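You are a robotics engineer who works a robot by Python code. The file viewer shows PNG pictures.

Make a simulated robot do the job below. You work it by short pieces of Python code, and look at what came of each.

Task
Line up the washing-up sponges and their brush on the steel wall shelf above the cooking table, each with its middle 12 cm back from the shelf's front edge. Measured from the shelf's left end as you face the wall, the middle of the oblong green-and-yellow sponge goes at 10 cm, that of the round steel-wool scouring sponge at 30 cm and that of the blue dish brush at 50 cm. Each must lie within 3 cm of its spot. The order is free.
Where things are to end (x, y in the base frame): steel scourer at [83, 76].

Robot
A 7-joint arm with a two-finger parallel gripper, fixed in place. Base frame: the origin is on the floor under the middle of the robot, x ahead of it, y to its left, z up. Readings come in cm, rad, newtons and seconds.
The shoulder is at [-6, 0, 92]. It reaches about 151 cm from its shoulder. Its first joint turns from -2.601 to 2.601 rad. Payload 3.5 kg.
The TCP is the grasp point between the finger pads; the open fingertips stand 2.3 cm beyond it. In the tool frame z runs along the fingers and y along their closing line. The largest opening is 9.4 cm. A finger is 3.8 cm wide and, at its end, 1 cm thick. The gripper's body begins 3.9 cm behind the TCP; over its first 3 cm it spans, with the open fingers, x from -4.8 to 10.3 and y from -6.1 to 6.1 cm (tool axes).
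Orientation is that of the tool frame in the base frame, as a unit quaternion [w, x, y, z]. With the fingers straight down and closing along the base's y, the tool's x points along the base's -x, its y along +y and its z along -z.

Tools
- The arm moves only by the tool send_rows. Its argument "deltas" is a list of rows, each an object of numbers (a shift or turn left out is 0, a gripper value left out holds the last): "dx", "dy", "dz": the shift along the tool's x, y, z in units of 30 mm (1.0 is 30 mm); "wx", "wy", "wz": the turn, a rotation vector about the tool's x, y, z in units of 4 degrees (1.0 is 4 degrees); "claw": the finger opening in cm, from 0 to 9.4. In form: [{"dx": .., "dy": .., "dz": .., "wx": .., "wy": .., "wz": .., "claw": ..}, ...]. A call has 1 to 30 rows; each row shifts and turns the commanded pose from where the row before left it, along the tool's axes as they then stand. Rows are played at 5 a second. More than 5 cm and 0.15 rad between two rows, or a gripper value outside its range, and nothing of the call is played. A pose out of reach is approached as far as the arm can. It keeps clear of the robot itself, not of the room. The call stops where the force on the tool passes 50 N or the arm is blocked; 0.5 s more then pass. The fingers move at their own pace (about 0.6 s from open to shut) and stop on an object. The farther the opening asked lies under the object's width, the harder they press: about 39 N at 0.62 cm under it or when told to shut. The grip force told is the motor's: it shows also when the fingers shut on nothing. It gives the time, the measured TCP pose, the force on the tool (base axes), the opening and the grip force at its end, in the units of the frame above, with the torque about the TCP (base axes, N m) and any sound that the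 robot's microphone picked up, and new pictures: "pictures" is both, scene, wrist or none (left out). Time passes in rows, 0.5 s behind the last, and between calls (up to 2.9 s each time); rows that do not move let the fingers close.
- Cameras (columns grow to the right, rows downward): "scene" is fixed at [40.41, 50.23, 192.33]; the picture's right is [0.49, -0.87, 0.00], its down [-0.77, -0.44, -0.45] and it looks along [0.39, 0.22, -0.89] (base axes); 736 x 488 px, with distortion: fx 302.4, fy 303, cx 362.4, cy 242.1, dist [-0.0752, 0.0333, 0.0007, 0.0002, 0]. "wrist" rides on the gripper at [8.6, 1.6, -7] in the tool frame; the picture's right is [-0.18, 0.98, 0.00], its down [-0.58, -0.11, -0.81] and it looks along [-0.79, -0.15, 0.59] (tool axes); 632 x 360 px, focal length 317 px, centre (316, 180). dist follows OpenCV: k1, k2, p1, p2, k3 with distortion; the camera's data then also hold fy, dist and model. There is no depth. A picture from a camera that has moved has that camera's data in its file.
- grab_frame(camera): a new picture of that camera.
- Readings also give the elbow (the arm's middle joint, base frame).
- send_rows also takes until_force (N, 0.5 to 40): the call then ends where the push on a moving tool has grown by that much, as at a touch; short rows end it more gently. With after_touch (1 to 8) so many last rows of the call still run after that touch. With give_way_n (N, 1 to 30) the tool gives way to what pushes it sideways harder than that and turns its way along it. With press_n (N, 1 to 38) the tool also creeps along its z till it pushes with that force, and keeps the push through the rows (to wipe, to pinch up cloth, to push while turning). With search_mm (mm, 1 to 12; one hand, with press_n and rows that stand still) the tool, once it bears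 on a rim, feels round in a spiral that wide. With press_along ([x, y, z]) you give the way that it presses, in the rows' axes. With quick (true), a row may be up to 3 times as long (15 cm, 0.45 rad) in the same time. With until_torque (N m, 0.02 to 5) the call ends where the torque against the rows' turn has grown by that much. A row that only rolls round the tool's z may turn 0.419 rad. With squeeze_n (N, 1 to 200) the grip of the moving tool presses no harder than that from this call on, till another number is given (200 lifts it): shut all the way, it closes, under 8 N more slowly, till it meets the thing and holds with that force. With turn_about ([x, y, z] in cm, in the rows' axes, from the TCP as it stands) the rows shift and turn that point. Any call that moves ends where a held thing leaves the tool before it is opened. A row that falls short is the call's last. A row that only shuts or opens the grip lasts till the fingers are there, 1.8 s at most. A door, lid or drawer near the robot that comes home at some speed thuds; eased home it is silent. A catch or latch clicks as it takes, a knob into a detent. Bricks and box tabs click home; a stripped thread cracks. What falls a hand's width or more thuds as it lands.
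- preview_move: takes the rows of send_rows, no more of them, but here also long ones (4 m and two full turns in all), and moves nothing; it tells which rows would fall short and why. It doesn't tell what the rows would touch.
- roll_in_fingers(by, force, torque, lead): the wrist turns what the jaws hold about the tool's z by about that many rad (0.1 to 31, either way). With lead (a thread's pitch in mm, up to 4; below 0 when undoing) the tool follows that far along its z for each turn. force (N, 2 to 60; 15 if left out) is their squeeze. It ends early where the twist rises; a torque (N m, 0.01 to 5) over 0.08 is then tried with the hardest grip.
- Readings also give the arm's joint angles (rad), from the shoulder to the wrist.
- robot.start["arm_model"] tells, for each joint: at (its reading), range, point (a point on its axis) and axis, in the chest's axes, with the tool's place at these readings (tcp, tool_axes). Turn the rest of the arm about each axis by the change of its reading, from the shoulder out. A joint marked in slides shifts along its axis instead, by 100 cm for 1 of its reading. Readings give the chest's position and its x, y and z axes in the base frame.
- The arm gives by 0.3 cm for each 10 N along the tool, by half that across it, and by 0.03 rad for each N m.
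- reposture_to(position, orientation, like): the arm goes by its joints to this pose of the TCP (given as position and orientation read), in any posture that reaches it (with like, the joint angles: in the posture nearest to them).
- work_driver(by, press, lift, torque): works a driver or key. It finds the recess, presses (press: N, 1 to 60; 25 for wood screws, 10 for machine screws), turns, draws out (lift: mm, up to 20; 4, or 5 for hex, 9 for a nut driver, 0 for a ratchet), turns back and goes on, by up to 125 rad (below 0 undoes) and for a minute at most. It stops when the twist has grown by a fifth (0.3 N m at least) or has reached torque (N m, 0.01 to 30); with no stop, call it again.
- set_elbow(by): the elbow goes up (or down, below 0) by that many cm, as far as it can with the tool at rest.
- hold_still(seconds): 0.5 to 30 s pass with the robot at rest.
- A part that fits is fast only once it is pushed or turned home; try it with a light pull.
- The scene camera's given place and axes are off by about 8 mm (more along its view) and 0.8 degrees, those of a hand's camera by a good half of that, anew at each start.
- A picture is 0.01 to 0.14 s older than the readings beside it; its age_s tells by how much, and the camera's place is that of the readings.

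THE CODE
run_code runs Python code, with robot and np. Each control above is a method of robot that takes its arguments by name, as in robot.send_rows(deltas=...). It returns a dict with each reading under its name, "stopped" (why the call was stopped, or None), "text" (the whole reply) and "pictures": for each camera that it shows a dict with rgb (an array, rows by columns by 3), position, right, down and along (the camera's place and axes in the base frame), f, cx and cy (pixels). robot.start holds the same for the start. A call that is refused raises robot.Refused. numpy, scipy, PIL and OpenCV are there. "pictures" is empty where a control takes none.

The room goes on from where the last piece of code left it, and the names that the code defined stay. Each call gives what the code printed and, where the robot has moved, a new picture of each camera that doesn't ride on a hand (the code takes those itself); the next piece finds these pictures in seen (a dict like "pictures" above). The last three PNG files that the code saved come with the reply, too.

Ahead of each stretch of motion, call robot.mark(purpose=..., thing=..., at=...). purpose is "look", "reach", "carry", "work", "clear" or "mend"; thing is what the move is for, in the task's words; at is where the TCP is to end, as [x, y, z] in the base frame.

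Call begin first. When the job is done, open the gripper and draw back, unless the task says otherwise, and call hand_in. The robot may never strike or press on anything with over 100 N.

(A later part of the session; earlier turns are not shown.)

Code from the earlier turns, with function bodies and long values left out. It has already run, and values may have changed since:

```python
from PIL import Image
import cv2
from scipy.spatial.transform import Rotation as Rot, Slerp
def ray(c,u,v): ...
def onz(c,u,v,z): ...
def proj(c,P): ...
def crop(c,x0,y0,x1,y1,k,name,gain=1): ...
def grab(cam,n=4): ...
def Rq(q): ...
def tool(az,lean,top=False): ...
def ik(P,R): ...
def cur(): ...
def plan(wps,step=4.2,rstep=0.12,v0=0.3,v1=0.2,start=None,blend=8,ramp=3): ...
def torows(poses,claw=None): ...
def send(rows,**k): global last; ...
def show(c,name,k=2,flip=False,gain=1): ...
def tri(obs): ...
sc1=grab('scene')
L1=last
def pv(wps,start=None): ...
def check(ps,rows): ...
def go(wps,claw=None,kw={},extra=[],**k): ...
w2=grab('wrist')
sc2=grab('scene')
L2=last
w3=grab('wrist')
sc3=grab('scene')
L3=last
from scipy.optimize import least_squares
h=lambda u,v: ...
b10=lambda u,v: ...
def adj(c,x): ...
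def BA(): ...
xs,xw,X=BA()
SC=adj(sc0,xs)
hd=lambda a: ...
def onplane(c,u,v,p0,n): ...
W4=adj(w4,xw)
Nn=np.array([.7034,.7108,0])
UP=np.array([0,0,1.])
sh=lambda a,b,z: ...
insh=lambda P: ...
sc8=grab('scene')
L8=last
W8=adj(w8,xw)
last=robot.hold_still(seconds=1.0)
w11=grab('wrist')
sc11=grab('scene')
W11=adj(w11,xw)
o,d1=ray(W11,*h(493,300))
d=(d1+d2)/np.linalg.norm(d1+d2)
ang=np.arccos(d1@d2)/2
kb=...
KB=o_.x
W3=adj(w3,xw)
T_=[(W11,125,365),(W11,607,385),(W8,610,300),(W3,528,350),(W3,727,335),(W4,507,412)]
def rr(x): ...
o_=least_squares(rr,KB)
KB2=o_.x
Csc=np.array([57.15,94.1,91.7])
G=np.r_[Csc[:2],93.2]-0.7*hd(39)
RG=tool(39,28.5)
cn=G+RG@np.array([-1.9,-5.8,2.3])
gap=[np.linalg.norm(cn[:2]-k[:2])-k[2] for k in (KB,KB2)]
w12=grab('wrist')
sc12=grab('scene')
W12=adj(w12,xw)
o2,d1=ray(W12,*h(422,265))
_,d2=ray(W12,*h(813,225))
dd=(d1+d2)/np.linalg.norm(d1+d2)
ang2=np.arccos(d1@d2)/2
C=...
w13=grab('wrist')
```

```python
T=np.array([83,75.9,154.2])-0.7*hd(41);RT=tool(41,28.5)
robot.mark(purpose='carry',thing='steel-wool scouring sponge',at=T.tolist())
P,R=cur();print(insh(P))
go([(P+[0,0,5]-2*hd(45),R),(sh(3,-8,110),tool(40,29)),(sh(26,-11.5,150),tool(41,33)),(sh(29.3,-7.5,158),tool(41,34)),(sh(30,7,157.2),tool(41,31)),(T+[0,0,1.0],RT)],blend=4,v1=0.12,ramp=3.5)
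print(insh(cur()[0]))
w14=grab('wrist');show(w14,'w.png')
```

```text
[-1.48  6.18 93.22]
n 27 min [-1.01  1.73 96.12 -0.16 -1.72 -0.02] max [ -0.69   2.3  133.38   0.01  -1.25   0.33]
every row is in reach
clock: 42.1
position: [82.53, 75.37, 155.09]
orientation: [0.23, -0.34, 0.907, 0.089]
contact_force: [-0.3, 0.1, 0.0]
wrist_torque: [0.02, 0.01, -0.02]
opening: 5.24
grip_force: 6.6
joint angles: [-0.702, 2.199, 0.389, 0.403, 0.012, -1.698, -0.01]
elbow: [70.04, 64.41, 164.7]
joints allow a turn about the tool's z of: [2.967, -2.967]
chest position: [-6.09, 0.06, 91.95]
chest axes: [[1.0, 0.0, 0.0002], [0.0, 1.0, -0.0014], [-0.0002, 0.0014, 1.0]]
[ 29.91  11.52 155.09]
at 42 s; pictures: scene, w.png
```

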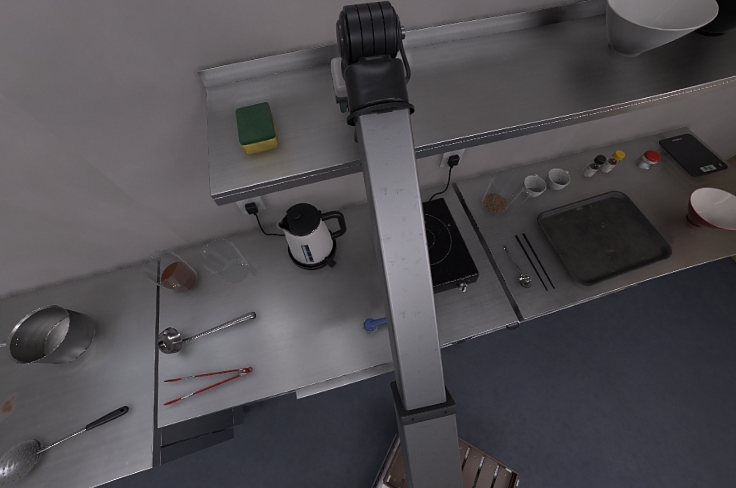

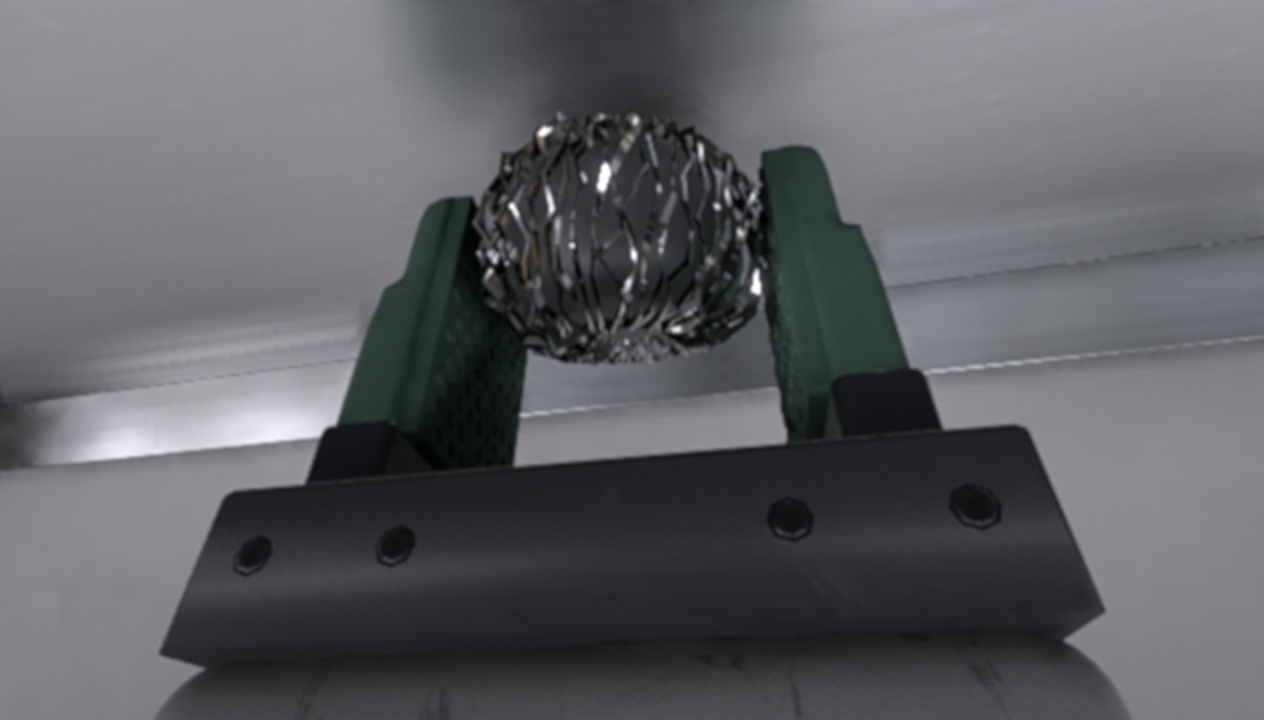

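```python
P,R=cur()
go([(np.r_[P[:2],153.9],R)],step=0.3,v0=1,v1=1,kw=dict(until_force=3))
print(insh(cur()[0]))
w15=grab('wrist');show(w15,'w.png')
# brush centre line from w2 on the vertical plane through hole and head
W2=adj(w2,xw)
bd=X['head']-X['hole'];bd[2]=0;bd/=np.linalg.norm(bd);bn=np.cross(UP,bd);print('az',np.degrees(np.arctan2(bd[1],bd[0])))
im=w2['rgb'].astype(int);m=(im[...,2]-im[...,0]>45)&(im[...,2]>90)
for u in list(range(298,434,10))+[500,510,520,545,570,576]:
    v=np.nonzero(m[55:160,u])[0]+55
    if len(v):
        p=onplane(W2,u,v.mean(),X['hole'],bn);print(u,round((p-X['hole'])@bd,1),round(p[2],2),'thick',round(len(v)*((p-W2['position'])@W2['along'])/317,2))
a14=lambda u,v:(350+u/14-.5,290+v/14-.5)
for q,z in [((1175,255),91),((195,495),92.5),((170,540),90),((900,262),91),((925,378),91),((700,325),91.5),((718,415),91.5),((550,370),92.5),((568,448),92.5)]:
    p=onz(SC,*a14(*q),z)-X['hole'];print(q,round(p@bd,2),round(p@bn,2))
for n_ in ('logo','hob'):print(n_,(X[n_]-X['hole'])@bd,(X[n_]-X['hole'])@bn)
kn=tri([(W2,*h(465,398)),(SC,*h(928,577))]);print('knob',kn,(kn[0]-X['hole'])@bd,(kn[0]-X['hole'])@bn)
crop({'rgb':w2['rgb'][::-1,::-1]},40,140,420,330,4,'a.png',1.3)
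```

```text
n 4 min [ -0.7    2.19 132.6    0.01  -1.7   -0.01] max [ -0.7    2.2  133.29   0.01  -1.69  -0.01]
every row is in reach
clock: 43.7
position: [82.47, 75.47, 154.22]
orientation: [0.232, -0.34, 0.907, 0.089]
contact_force: [1.2, 0.0, 2.4]
wrist_torque: [0.1, 0.04, -0.04]
opening: 5.24
grip_force: 6.1
joint angles: [-0.702, 2.194, 0.387, 0.401, 0.012, -1.691, -0.01]
elbow: [70.31, 64.7, 163.48]
joints allow a turn about the tool's z of: [2.967, -2.967]
chest position: [-6.09, 0.06, 91.95]
chest axes: [[1.0, 0.0, 0.0002], [0.0, 1.0, -0.0014], [-0.0002, 0.0014, 1.0]]
stopped in row 4: the force on the tool changed by as much as was asked; the commanded pose now lies on the row's line, as far along as the tool got
[ 29.8   11.55 154.22]
az 135.43824480256708
298 -1.1 89.96 thick 1.01
308 0.2 90.21 thick 1.32
318 1.4 90.58 thick 1.84
328 2.6 90.62 thick 1.81
338 3.8 90.79 thick 1.78
348 4.9 90.89 thick 1.85
358 6.0 91.04 thick 1.82
368 7.1 91.19 thick 1.79
378 8.1 91.45 thick 1.76
388 9.1 91.64 thick 1.64
398 10.0 91.88 thick 1.61
408 10.9 92.11 thick 1.58
418 11.8 92.34 thick 1.37
428 12.7 92.56 thick 1.35
500 18.4 92.68 thick 0.25
510 19.0 93.24 thick 1.37
520 19.8 92.74 thick 2.24
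545 21.5 92.76 thick 2.72
570 23.1 92.9 thick 1.73
(1175, 255) -0.87 0.43
(195, 495) 23.59 -0.42
(170, 540) 24.35 -0.04
(900, 262) 5.6 -1.3
(925, 378) 5.98 1.51
(700, 325) 10.83 -1.11
(718, 415) 11.11 1.04
(550, 370) 14.74 -0.9
(568, 448) 14.9 0.96
logo 2.7404388633995374 -4.4391276004594316
hob 9.270329365854963 -5.893413128902654
knob (array([83.84, 36.83, 93.53]), [0.07, 0.07]) -12.657567489769255 -2.3787169610465995
at 44 s; pictures: scene, w.png, a.png
```

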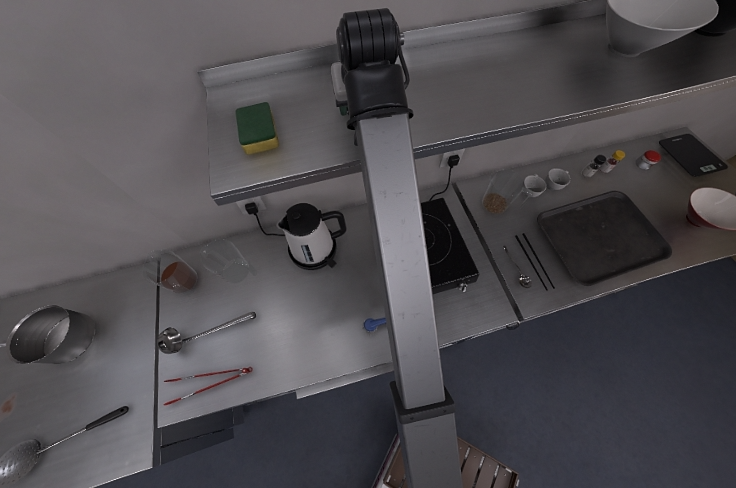

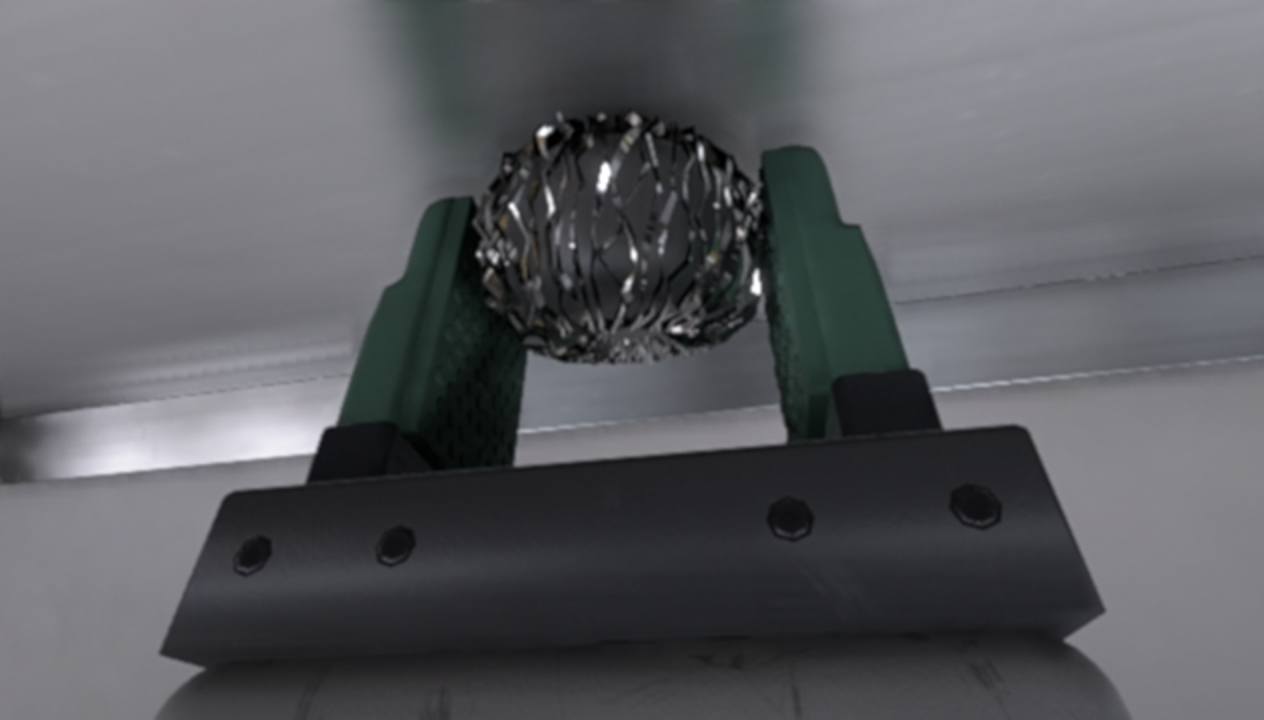

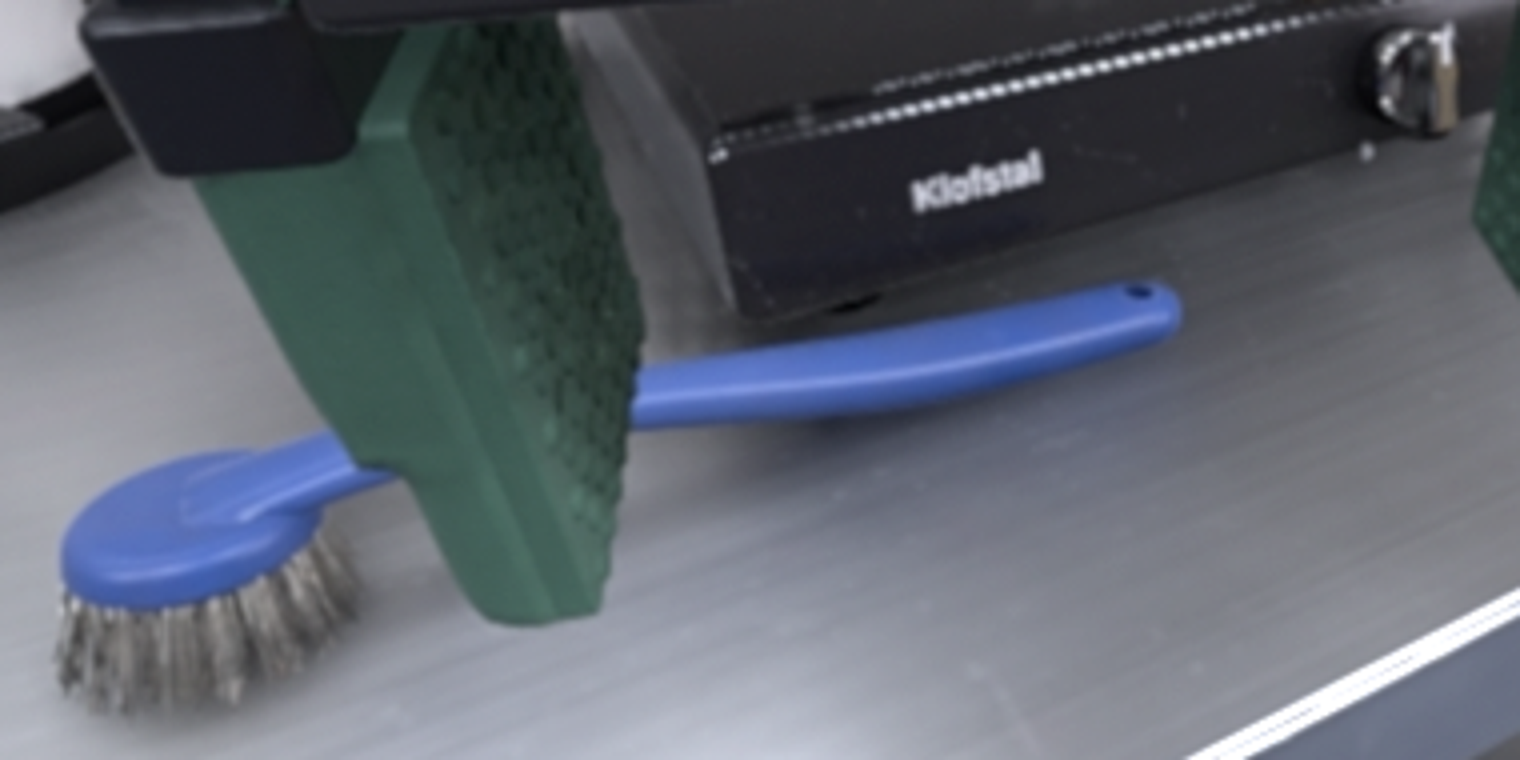

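```python
def overlay(scp,L,k=10,r=38):
    P=np.array(L['position']);R=Rq(L['orientation']);c=proj(SC,P-6*R[:,2])[0].astype(int)
    x0,y0=c[0]-r,c[1]-r
    im=cv2.resize(np.clip(scp['rgb'][y0:y0+2*r,x0:x0+2*r]*2.0,0,255).astype(np.uint8),None,fx=k,fy=k,interpolation=cv2.INTER_CUBIC)
    def ln(a,b,col):
        q=((proj(SC,[P+R@np.array(a),P+R@np.array(b)])-[x0,y0]+.5)*k).astype(int);cv2.line(im,tuple(map(int,q[0])),tuple(map(int,q[1])),col,1)
    ln((-4.8,-2,-3.9),(-4.8,2,-3.9),(255,0,0));ln((-4.8,-2,-6.9),(-4.8,2,-6.9),(255,255,0))
    for y in(-5.7,5.7):ln((-1.9,y,2.3),(1.9,y,2.3),(0,255,255))
    return im
Image.fromarray(np.vstack([np.hstack([overlay(sc1,L1,8),overlay(sc2,L2,8)]),np.hstack([overlay(sc3,L3,8),overlay(sc8,L8,8)])])).save('a.png')
baz=np.degrees(np.arctan2(-bd[1],-bd[0]));M=sh(50,12.1,0)
for az in (-10,-5,0):
    for ln in (38,40,43):
        Tb=M-2.2*hd(az)+155.4*UP;print(az,ln,ik(Tb,tool(az,ln,True)),ik(Tb+UP,tool(az,ln,True))[2])
im=w3['rgb'].astype(int);m=(im[...,2]-im[...,0]>40)&(im[...,2]>80)
for u in range(0,95,8):
    v=np.nonzero(m[140:180,u])[0]+140
    if len(v):
        p=onplane(W3,u,v.mean(),X['hole'],bn);print(u,round((p-X['hole'])@bd,1),round(p[2],2),round(onplane(W3,u,v.max(),X['hole'],bn)[2],2))
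```

```text
-10 38 [ -0.61   2.18 134.88  -0.45  -1.66  -2.52] 135.45566249183534
-10 40 [ -0.62   2.18 134.4   -0.48  -1.64  -2.52] 134.96965378148275
-10 43 [ -0.62   2.17 133.67  -0.51  -1.59  -2.51] 134.2397941138824
-5 38 [ -0.61   2.18 134.27  -0.41  -1.63  -2.59] 134.8404353004247
-5 40 [ -0.61   2.18 133.75  -0.43  -1.6   -2.59] 134.3296221100875
-5 43 [ -0.61   2.18 132.99  -0.45  -1.56  -2.58] 133.5634421080871
0 38 [ -0.6    2.18 133.72  -0.35  -1.61  -2.66] 134.29302914842785
0 40 [ -0.6    2.18 133.18  -0.37  -1.58  -2.66] 133.7600369490054
0 43 [ -0.6    2.18 132.39  -0.4   -1.53  -2.66] 132.96136370984226
0 11.0 92.04 92.49
8 12.4 92.38 92.82
16 13.8 92.6 93.03
24 15.2 92.82 93.24
32 16.5 92.98 93.45
40 17.7 92.46 93.65
48 18.9 92.57 93.64
56 20.1 92.72 93.73
64 21.2 92.82 93.62
72 22.4 92.97 93.51
80 23.5 93.17 93.6
88 24.6 93.45 93.69
at 44 s; pictures: a.png
```

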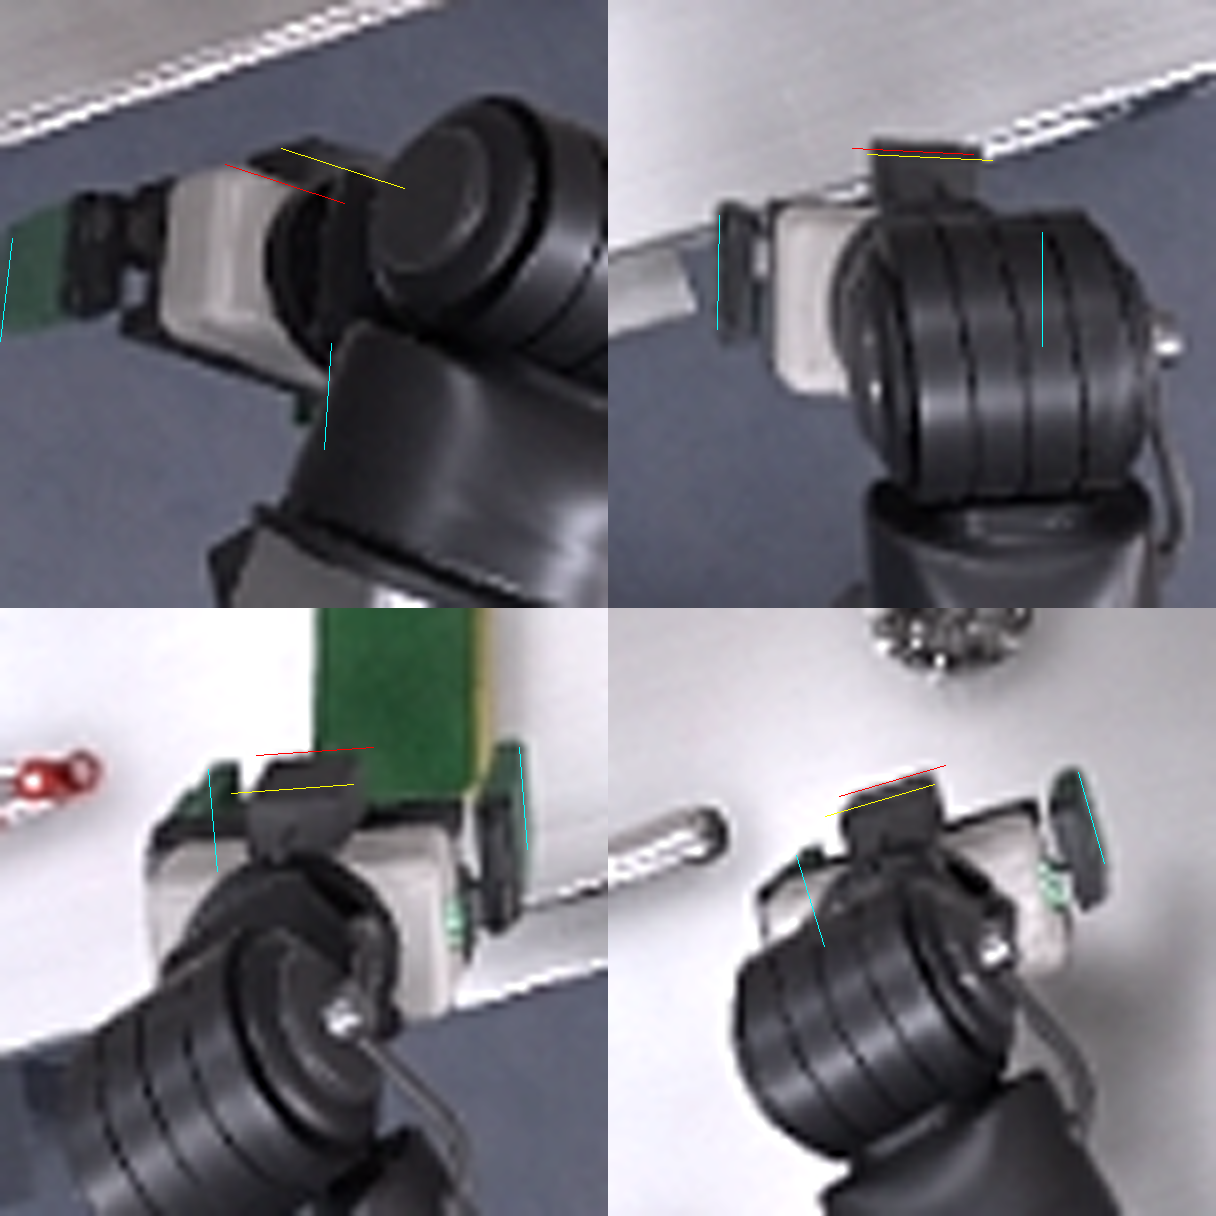

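```python
GB=X['hole']+14.0*bd;GB[2]=93.8;RB=tool(baz,41,True);print(GB,insh(GB))
P,R=cur()
wps=[(np.r_[P[:2],157.8]-6.5*hd(41),tool(41,31)),(np.r_[P[:2],157.5]-21*hd(41),tool(41,34)),(sh(30,-14,148),tool(43,34)),(GB+[0,0,7.5]+1.5*bd,RB)]
ps=plan(wps,blend=4,rstep=0.135);rows=torows(ps);assert check(ps,rows)
print(np.array([np.r_[insh(p[0]),ik(*p)[3:]] for p in ps]))
robot.mark(purpose='clear',thing='steel-wool scouring sponge',at=wps[1][0].tolist())
send([{'claw':9.4}])
ps=plan(wps,blend=4,rstep=0.135);rows=torows(ps);rows[10]['claw']=5.0
robot.mark(purpose='reach',thing='blue dish brush',at=GB.tolist())
send(rows)
w16=grab('wrist');sc16=grab('scene');L16=last
show(w16,'w.png');show(sc16,'s.png',gain=1.3)
```

```text
[63.17 53.84 93.8 ] [ 31.3 -17.4  93.8]
n 25 min [-0.81  1.82 89.64 -0.73 -1.91 -1.73] max [ -0.67   2.31 132.74   0.04  -1.69  -0.01]
every row is in reach
[[ 29.8   11.55 154.22   0.01  -1.69  -0.01]
 [ 29.71  10.45 154.83   0.01  -1.69  -0.01]
 [ 29.57   8.49 155.91   0.01  -1.7   -0.01]
 [ 29.34   5.55 157.13   0.01  -1.7   -0.01]
 [ 29.03   1.41 157.72   0.01  -1.71  -0.01]
 [ 28.72  -2.77 157.64   0.01  -1.71  -0.01]
 [ 28.44  -6.95 157.4    0.01  -1.72  -0.01]
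 [ 28.67 -10.38 155.16   0.02  -1.72  -0.02]
 [ 29.35 -12.3  151.5    0.03  -1.71  -0.04]
 [ 29.88 -13.77 147.61   0.04  -1.71  -0.09]
 [ 29.98 -14.29 143.97   0.02  -1.75  -0.21]
 [ 29.97 -14.53 140.79  -0.01  -1.79  -0.33]
 [ 29.96 -14.76 137.61  -0.04  -1.82  -0.44]
 [ 29.94 -14.99 134.42  -0.08  -1.85  -0.56]
 [ 29.93 -15.22 131.24  -0.13  -1.87  -0.68]
 [ 29.91 -15.45 128.05  -0.19  -1.89  -0.8 ]
 [ 29.9  -15.69 124.87  -0.25  -1.9   -0.92]
 [ 29.89 -15.92 121.68  -0.31  -1.91  -1.04]
 [ 29.87 -16.15 118.5   -0.38  -1.9   -1.16]
 [ 29.86 -16.38 115.31  -0.44  -1.89  -1.27]
 [ 29.84 -16.61 112.13  -0.51  -1.88  -1.38]
 [ 29.83 -16.85 108.94  -0.58  -1.85  -1.49]
 [ 29.82 -17.08 105.76  -0.64  -1.82  -1.59]
 [ 29.81 -17.25 103.42  -0.69  -1.8   -1.66]
 [ 29.8  -17.36 101.94  -0.72  -1.78  -1.71]
 [ 29.8  -17.4  101.3   -0.73  -1.77  -1.73]]
clock: 44.4
position: [82.45, 75.44, 154.19]
orientation: [0.232, -0.34, 0.907, 0.089]
contact_force: [-0.1, -0.5, 0.7]
mean force: [0.2, 0.08, 0.69]
wrist_torque: [-0.02, 0.03, 0.0]
opening: 9.4
grip_force: 0.0
joint angles: [-0.702, 2.194, 0.387, 0.401, 0.012, -1.693, -0.01]
elbow: [70.06, 64.34, 163.54]
joints allow a turn about the tool's z of: [2.967, -2.967]
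chest position: [-6.09, 0.06, 91.95]
chest axes: [[1.0, 0.0, 0.0002], [0.0, 1.0, -0.0014], [-0.0002, 0.0014, 1.0]]
clock: 50.1
position: [61.97, 54.79, 101.35]
orientation: [0.137, 0.866, -0.355, 0.324]
contact_force: [-0.5, -0.1, -0.1]
wrist_torque: [0.0, -0.01, 0.0]
opening: 4.9
grip_force: 0.0
joint angles: [-0.806, 1.826, 0.173, 0.183, -0.737, -1.777, -1.731]
elbow: [47.29, 55.76, 111.85]
joints allow a turn about the tool's z of: [4.712, -1.222]
chest position: [-6.1, 0.04, 91.95]
chest axes: [[1.0, 0.0, 0.0003], [0.0, 1.0, -0.0012], [-0.0003, 0.0012, 1.0]]
at 50 s; pictures: scene, w.png, s.png
```

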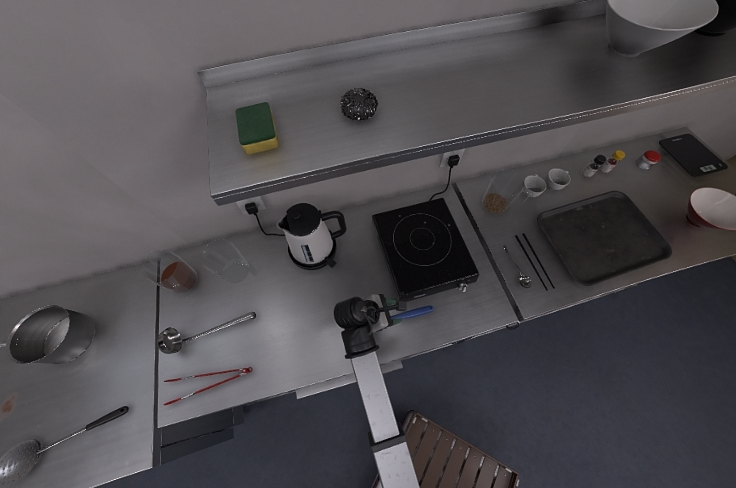

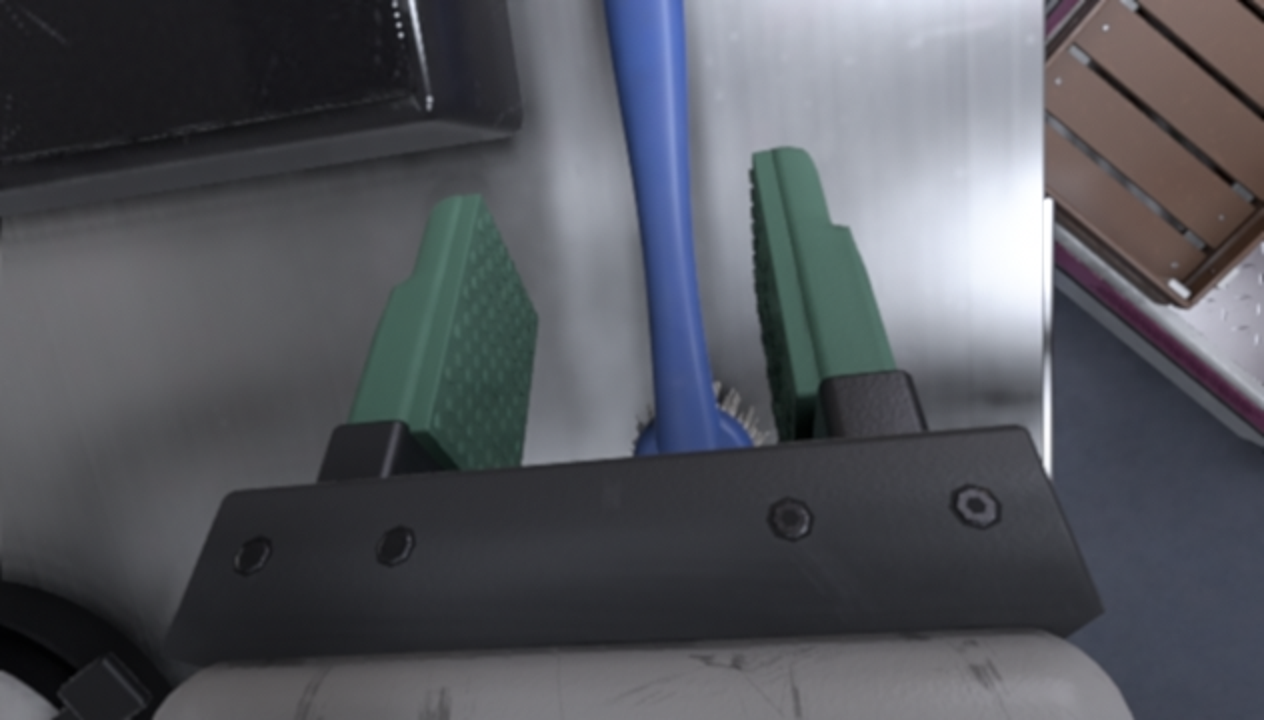

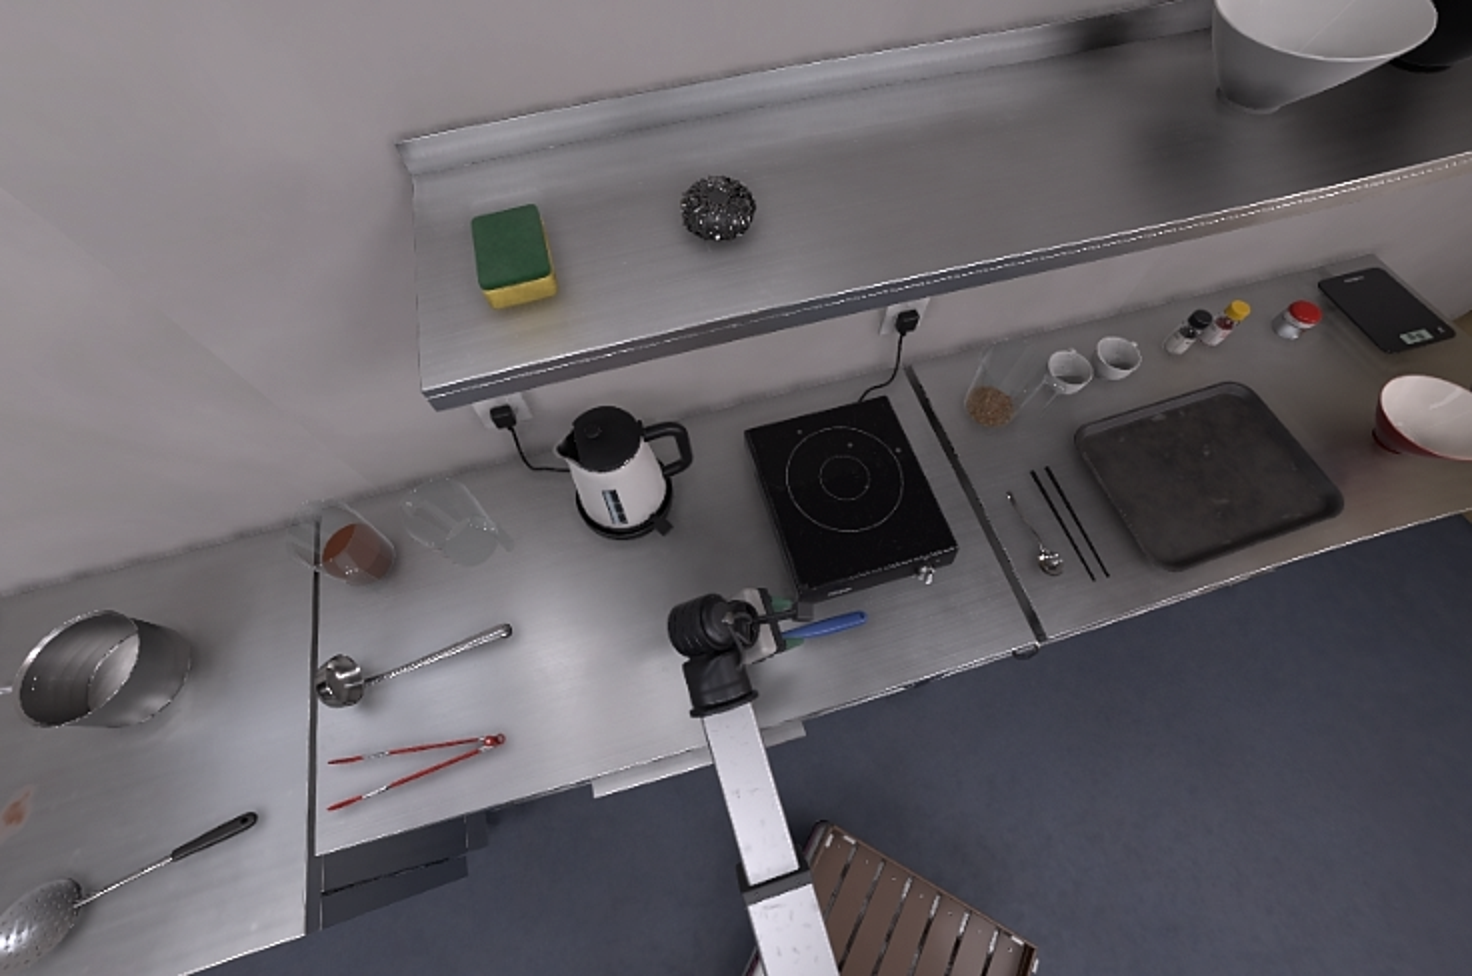

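```python
p=onz(SC,*h(718.5,208),152.8);print('scourer',p,insh(p))
W16=adj(w16,xw)
im=w16['rgb'].astype(int);m=(im[...,2]-im[...,0]>35)&(im[...,2]>70)
zs=lambda s:np.interp(s,[0,5,8,11,12.4,14,16.5,19],[90.7,91,91.5,92.1,92.45,92.7,93,93.1])
cl=[]
for v in range(5,200,15):
    u=np.nonzero(m[v,290:370])[0]+290;z=92
    for _ in range(4):
        p=onz(W16,(u.min()+u.max())/2,v,z);z=zs((p-X['hole'])@bd)
    cl.append([(p-X['hole'])@bd,(p-X['hole'])@bn,len(u)*((p-W16['position'])@W16['along'])/317])
cl=np.array(cl);print(cl);k=np.polyfit(cl[:,0],cl[:,1],1);print(np.degrees(k[0]),np.polyval(k,14))
for q,z in [((522,125),90.8),((430,105),95.8),((637,455),92.8),((752,443),92.8),((718,408),92.8),((655,420),92.8)]:
    p=onz(W16,*h(*q),z)-X['hole'];print(q,round(p@bd,2),round(p@bn,2))
```

```text
scourer [ 82.71  75.8  152.8 ] [ 29.74  11.96 152.8 ]
[[ 7.29  0.48  2.4 ]
 [ 8.17  0.46  2.35]
 [ 9.05  0.45  2.17]
 [ 9.94  0.43  2.11]
 [10.83  0.42  1.93]
 [11.72  0.4   1.75]
 [12.61  0.39  1.69]
 [13.5   0.37  1.63]
 [14.39  0.35  1.58]
 [15.29  0.33  1.52]
 [16.2   0.34  1.53]
 [17.13  0.32  1.6 ]
 [18.07  0.33  1.74]]
-0.8824439705080906 0.3693315565386556
(522, 125) 9.79 -4.02
(430, 105) 9.81 -4.99
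(637, 455) 20.78 -1.55
(752, 443) 20.75 2.17
(718, 408) 19.47 1.24
(655, 420) 19.66 -0.81
at 50 s; pictures: none, as the robot has not moved
```

```python
GB=X['hole']+14.0*bd+0.37*bn;GB[2]=93.7;RB=tool(baz-0.8,41,True)
robot.mark(purpose='reach',thing='blue dish brush',at=GB.tolist())
go([(GB,RB)],step=2.2,ramp=2,v1=0.15)
w17=grab('wrist');show(w17,'w.png')
```

```text
n 6 min [-0.81  1.74 87.85 -0.74 -1.78 -1.73] max [-0.79  1.82 89.61 -0.72 -1.7  -1.67]
every row is in reach
clock: 51.7
position: [62.95, 53.36, 93.74]
orientation: [0.135, 0.863, -0.362, 0.325]
contact_force: [1.2, 0.2, 0.7]
wrist_torque: [0.0, 0.02, 0.02]
opening: 4.9
grip_force: 0.1
joint angles: [-0.787, 1.74, 0.162, 0.175, -0.724, -1.702, -1.676]
elbow: [47.87, 54.24, 105.19]
joints allow a turn about the tool's z of: [4.538, -1.222]
chest position: [-6.1, 0.04, 91.95]
chest axes: [[1.0, 0.0, 0.0003], [0.0, 1.0, -0.0012], [-0.0003, 0.0012, 1.0]]
at 52 s; pictures: scene, w.png
```

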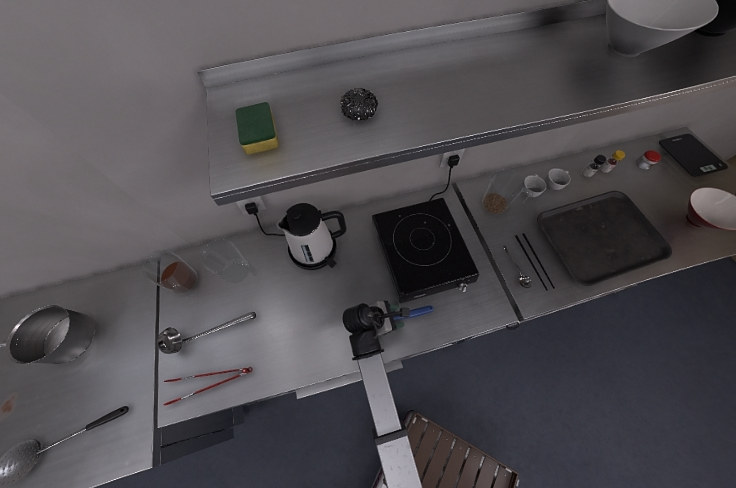

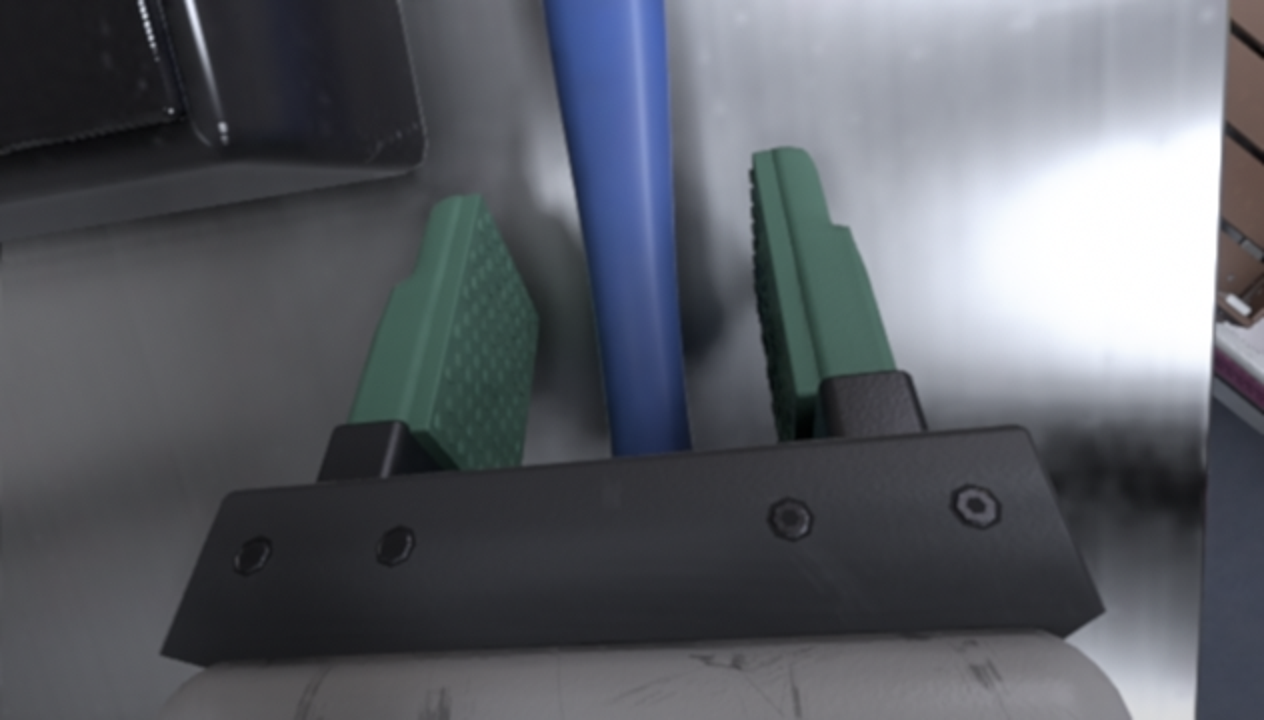

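```python
send([{'claw':0}],squeeze_n=25)
Gs=cur();P,R=Gs
w18=grab('wrist');show(w18,'w.png')
AZ=-3
Rz=lambda a:Rot.from_euler('z',a,degrees=True).as_matrix()
RT=tool(AZ,41,True);T=sh(50,12.2,P[2]+61)-1.9*hd(AZ)
wps=[(P+[0,0,11]-0.5*Nn,R),(sh(43,-16,150),tool(-5,43,True)),(sh(46,-12.5,158.5),tool(AZ,44,True)),(sh(48,6,157.6),tool(AZ,42,True)),(T+[0,0,1.0],RT)]
ps=plan(wps,blend=4,v1=0.12,ramp=3.5);rows=torows(ps);check(ps,rows)
tip=R.T@(X['hole']-1.2*bd-[0,0,1]-P);hb=R.T@(np.r_[X['head'][:2],90]+3*bd-P)
print(np.array([np.r_[insh(p[0]),insh(p[0]+p[1]@tip)[1:],insh(p[0]+p[1]@hb)[1:],ik(*p)[[2,4]]] for p in ps]))
```

```text
clock: 53.5
position: [63.01, 53.49, 93.81]
orientation: [0.136, 0.864, -0.361, 0.325]
contact_force: [-1.1, -0.4, 0.6]
mean force: [0.13, -0.07, 0.39]
wrist_torque: [-0.01, 0.06, -0.01]
opening: 1.75
grip_force: 23.2
joint angles: [-0.787, 1.742, 0.162, 0.175, -0.724, -1.703, -1.676]
elbow: [48.18, 54.46, 105.21]
joints allow a turn about the tool's z of: [4.538, -1.222]
chest position: [-6.1, 0.03, 91.95]
chest axes: [[1.0, 0.0, 0.0003], [0.0, 1.0, -0.0011], [-0.0003, 0.0011, 1.0]]
n 26 min [-0.79  1.74 87.87 -0.74 -1.78 -2.67] max [ -0.59   2.31 133.77  -0.41  -1.58  -1.67]
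every row is in reach
[[ 31.42 -17.76  93.81 -17.36  90.03 -17.43  90.    87.87  -1.7 ]
 [ 31.42 -17.82  95.02 -17.42  91.23 -17.48  91.21  88.03  -1.71]
 [ 31.42 -17.91  97.03 -17.51  93.25 -17.57  93.22  88.32  -1.73]
 [ 31.42 -18.04  99.85 -17.64  96.06 -17.7   96.04  88.81  -1.75]
 [ 31.54 -18.16 103.47 -17.66  99.69 -17.89  99.65  89.53  -1.78]
 [ 32.13 -18.12 107.45 -17.07 103.69 -18.23 103.62  90.34  -1.78]
 [ 33.1  -17.93 111.35 -16.   107.63 -18.67 107.5   91.17  -1.77]
 [ 34.1  -17.74 115.25 -14.89 111.57 -19.11 111.37  92.17  -1.75]
 [ 35.1  -17.54 119.15 -13.8  115.51 -19.55 115.24  93.34  -1.73]
 [ 36.1  -17.35 123.05 -12.72 119.45 -19.98 119.11  94.67  -1.72]
 [ 37.09 -17.15 126.94 -11.65 123.39 -20.4  122.98  96.17  -1.71]
 [ 38.09 -16.96 130.84 -10.61 127.33 -20.8  126.84  97.83  -1.69]
 [ 39.09 -16.76 134.74  -9.59 131.27 -21.19 130.71  99.64  -1.68]
 [ 40.09 -16.57 138.64  -8.59 135.2  -21.56 134.58 101.61  -1.67]
 [ 41.09 -16.37 142.54  -7.62 139.14 -21.92 138.45 103.72  -1.66]
 [ 42.09 -16.18 146.43  -6.69 143.08 -22.25 142.32 105.97  -1.66]
 [ 43.17 -15.6  150.26  -5.55 146.97 -22.07 146.11 108.65  -1.65]
 [ 44.38 -14.39 153.91  -4.06 150.71 -21.04 149.69 111.88  -1.65]
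 [ 45.6  -12.43 157.15  -1.94 154.04 -19.17 152.88 115.49  -1.65]
 [ 46.4   -8.75 158.31   1.79 155.15 -15.54 154.07 119.09  -1.64]
 [ 46.84  -4.75 158.12   5.78 154.85 -11.56 153.96 122.12  -1.62]
 [ 47.27  -0.75 157.93   9.76 154.54  -7.58 153.84 125.21  -1.61]
 [ 47.7    3.25 157.7   13.74 154.2   -3.61 153.7  128.33  -1.6 ]
 [ 48.09   6.71 157.23  17.19 153.6   -0.16 153.31 130.94  -1.59]
 [ 48.36   9.09 156.48  19.54 152.73   2.19 152.65 132.54  -1.58]
 [ 48.53  10.48 155.97  20.93 152.15   3.58 152.19 133.47  -1.58]
 [ 48.58  10.94 155.81  21.38 151.96   4.03 152.04 133.77  -1.58]]
at 54 s; pictures: scene, w.png
```

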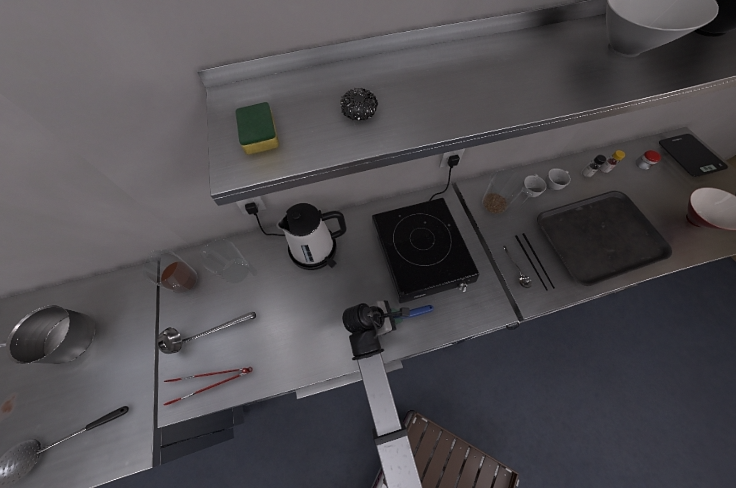

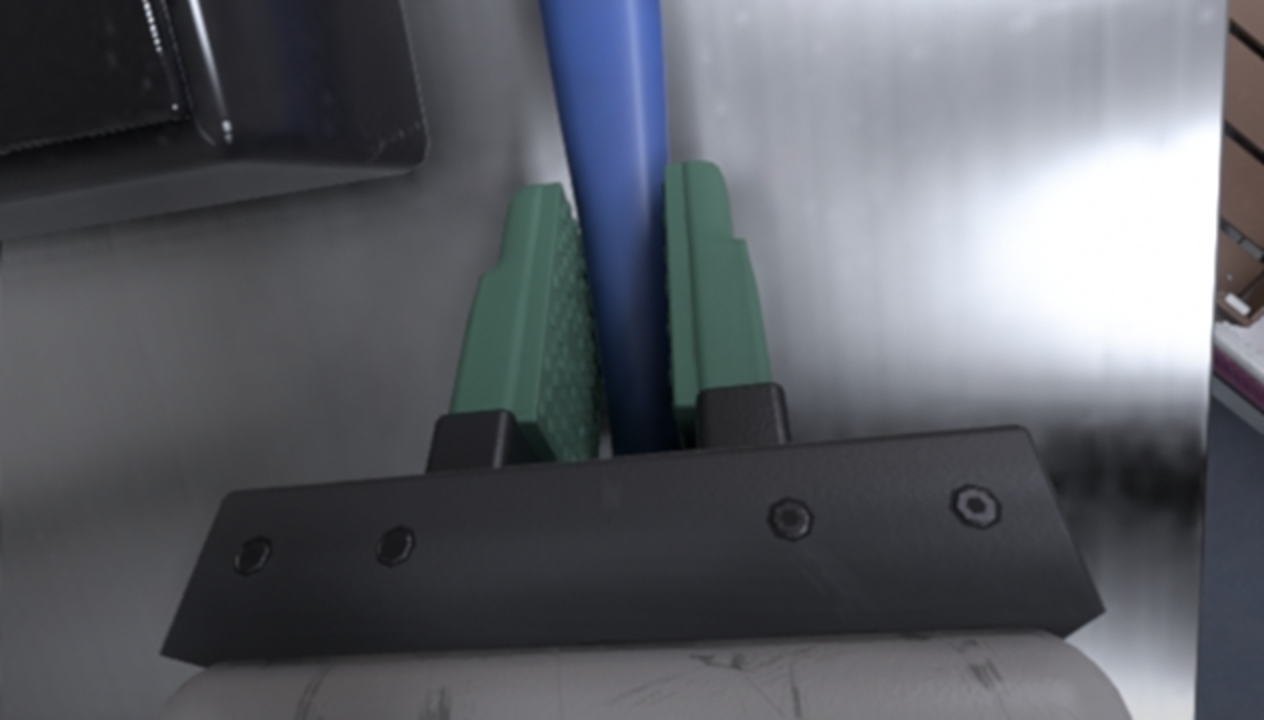

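```python
robot.mark(purpose='carry',thing='blue dish brush',at=T.tolist())
go([(P+[0,0,11]-0.5*Nn,R),(sh(43.5,-16,152),tool(-5,43,True)),(sh(46,-12.5,159),tool(AZ,43,True))],blend=4,v1=0.3)
w19=grab('wrist');sc19=grab('scene')
show(w19,'w.png');show(sc19,'s.png',gain=1.3)
```

```text
n 19 min [-0.79  1.74 87.87 -0.74 -1.78 -2.69] max [ -0.59   2.32 116.93  -0.42  -1.67  -1.67]
every row is in reach
clock: 57.9
position: [77.12, 46.66, 158.92]
orientation: [0.007, 0.93, -0.025, 0.367]
contact_force: [-0.1, -0.1, -1.0]
wrist_torque: [0.0, 0.0, 0.02]
opening: 1.75
grip_force: 23.0
joint angles: [-0.583, 2.32, 0.309, 0.319, -0.414, -1.663, -2.684]
elbow: [59.35, 43.11, 164.7]
joints allow a turn about the tool's z of: [5.585, -0.175]
chest position: [-6.0, 0.16, 91.86]
chest axes: [[1.0, 0.0, 0.0002], [0.0, 1.0, -0.001], [-0.0002, 0.001, 1.0]]
at 58 s; pictures: scene, w.png, s.png
```

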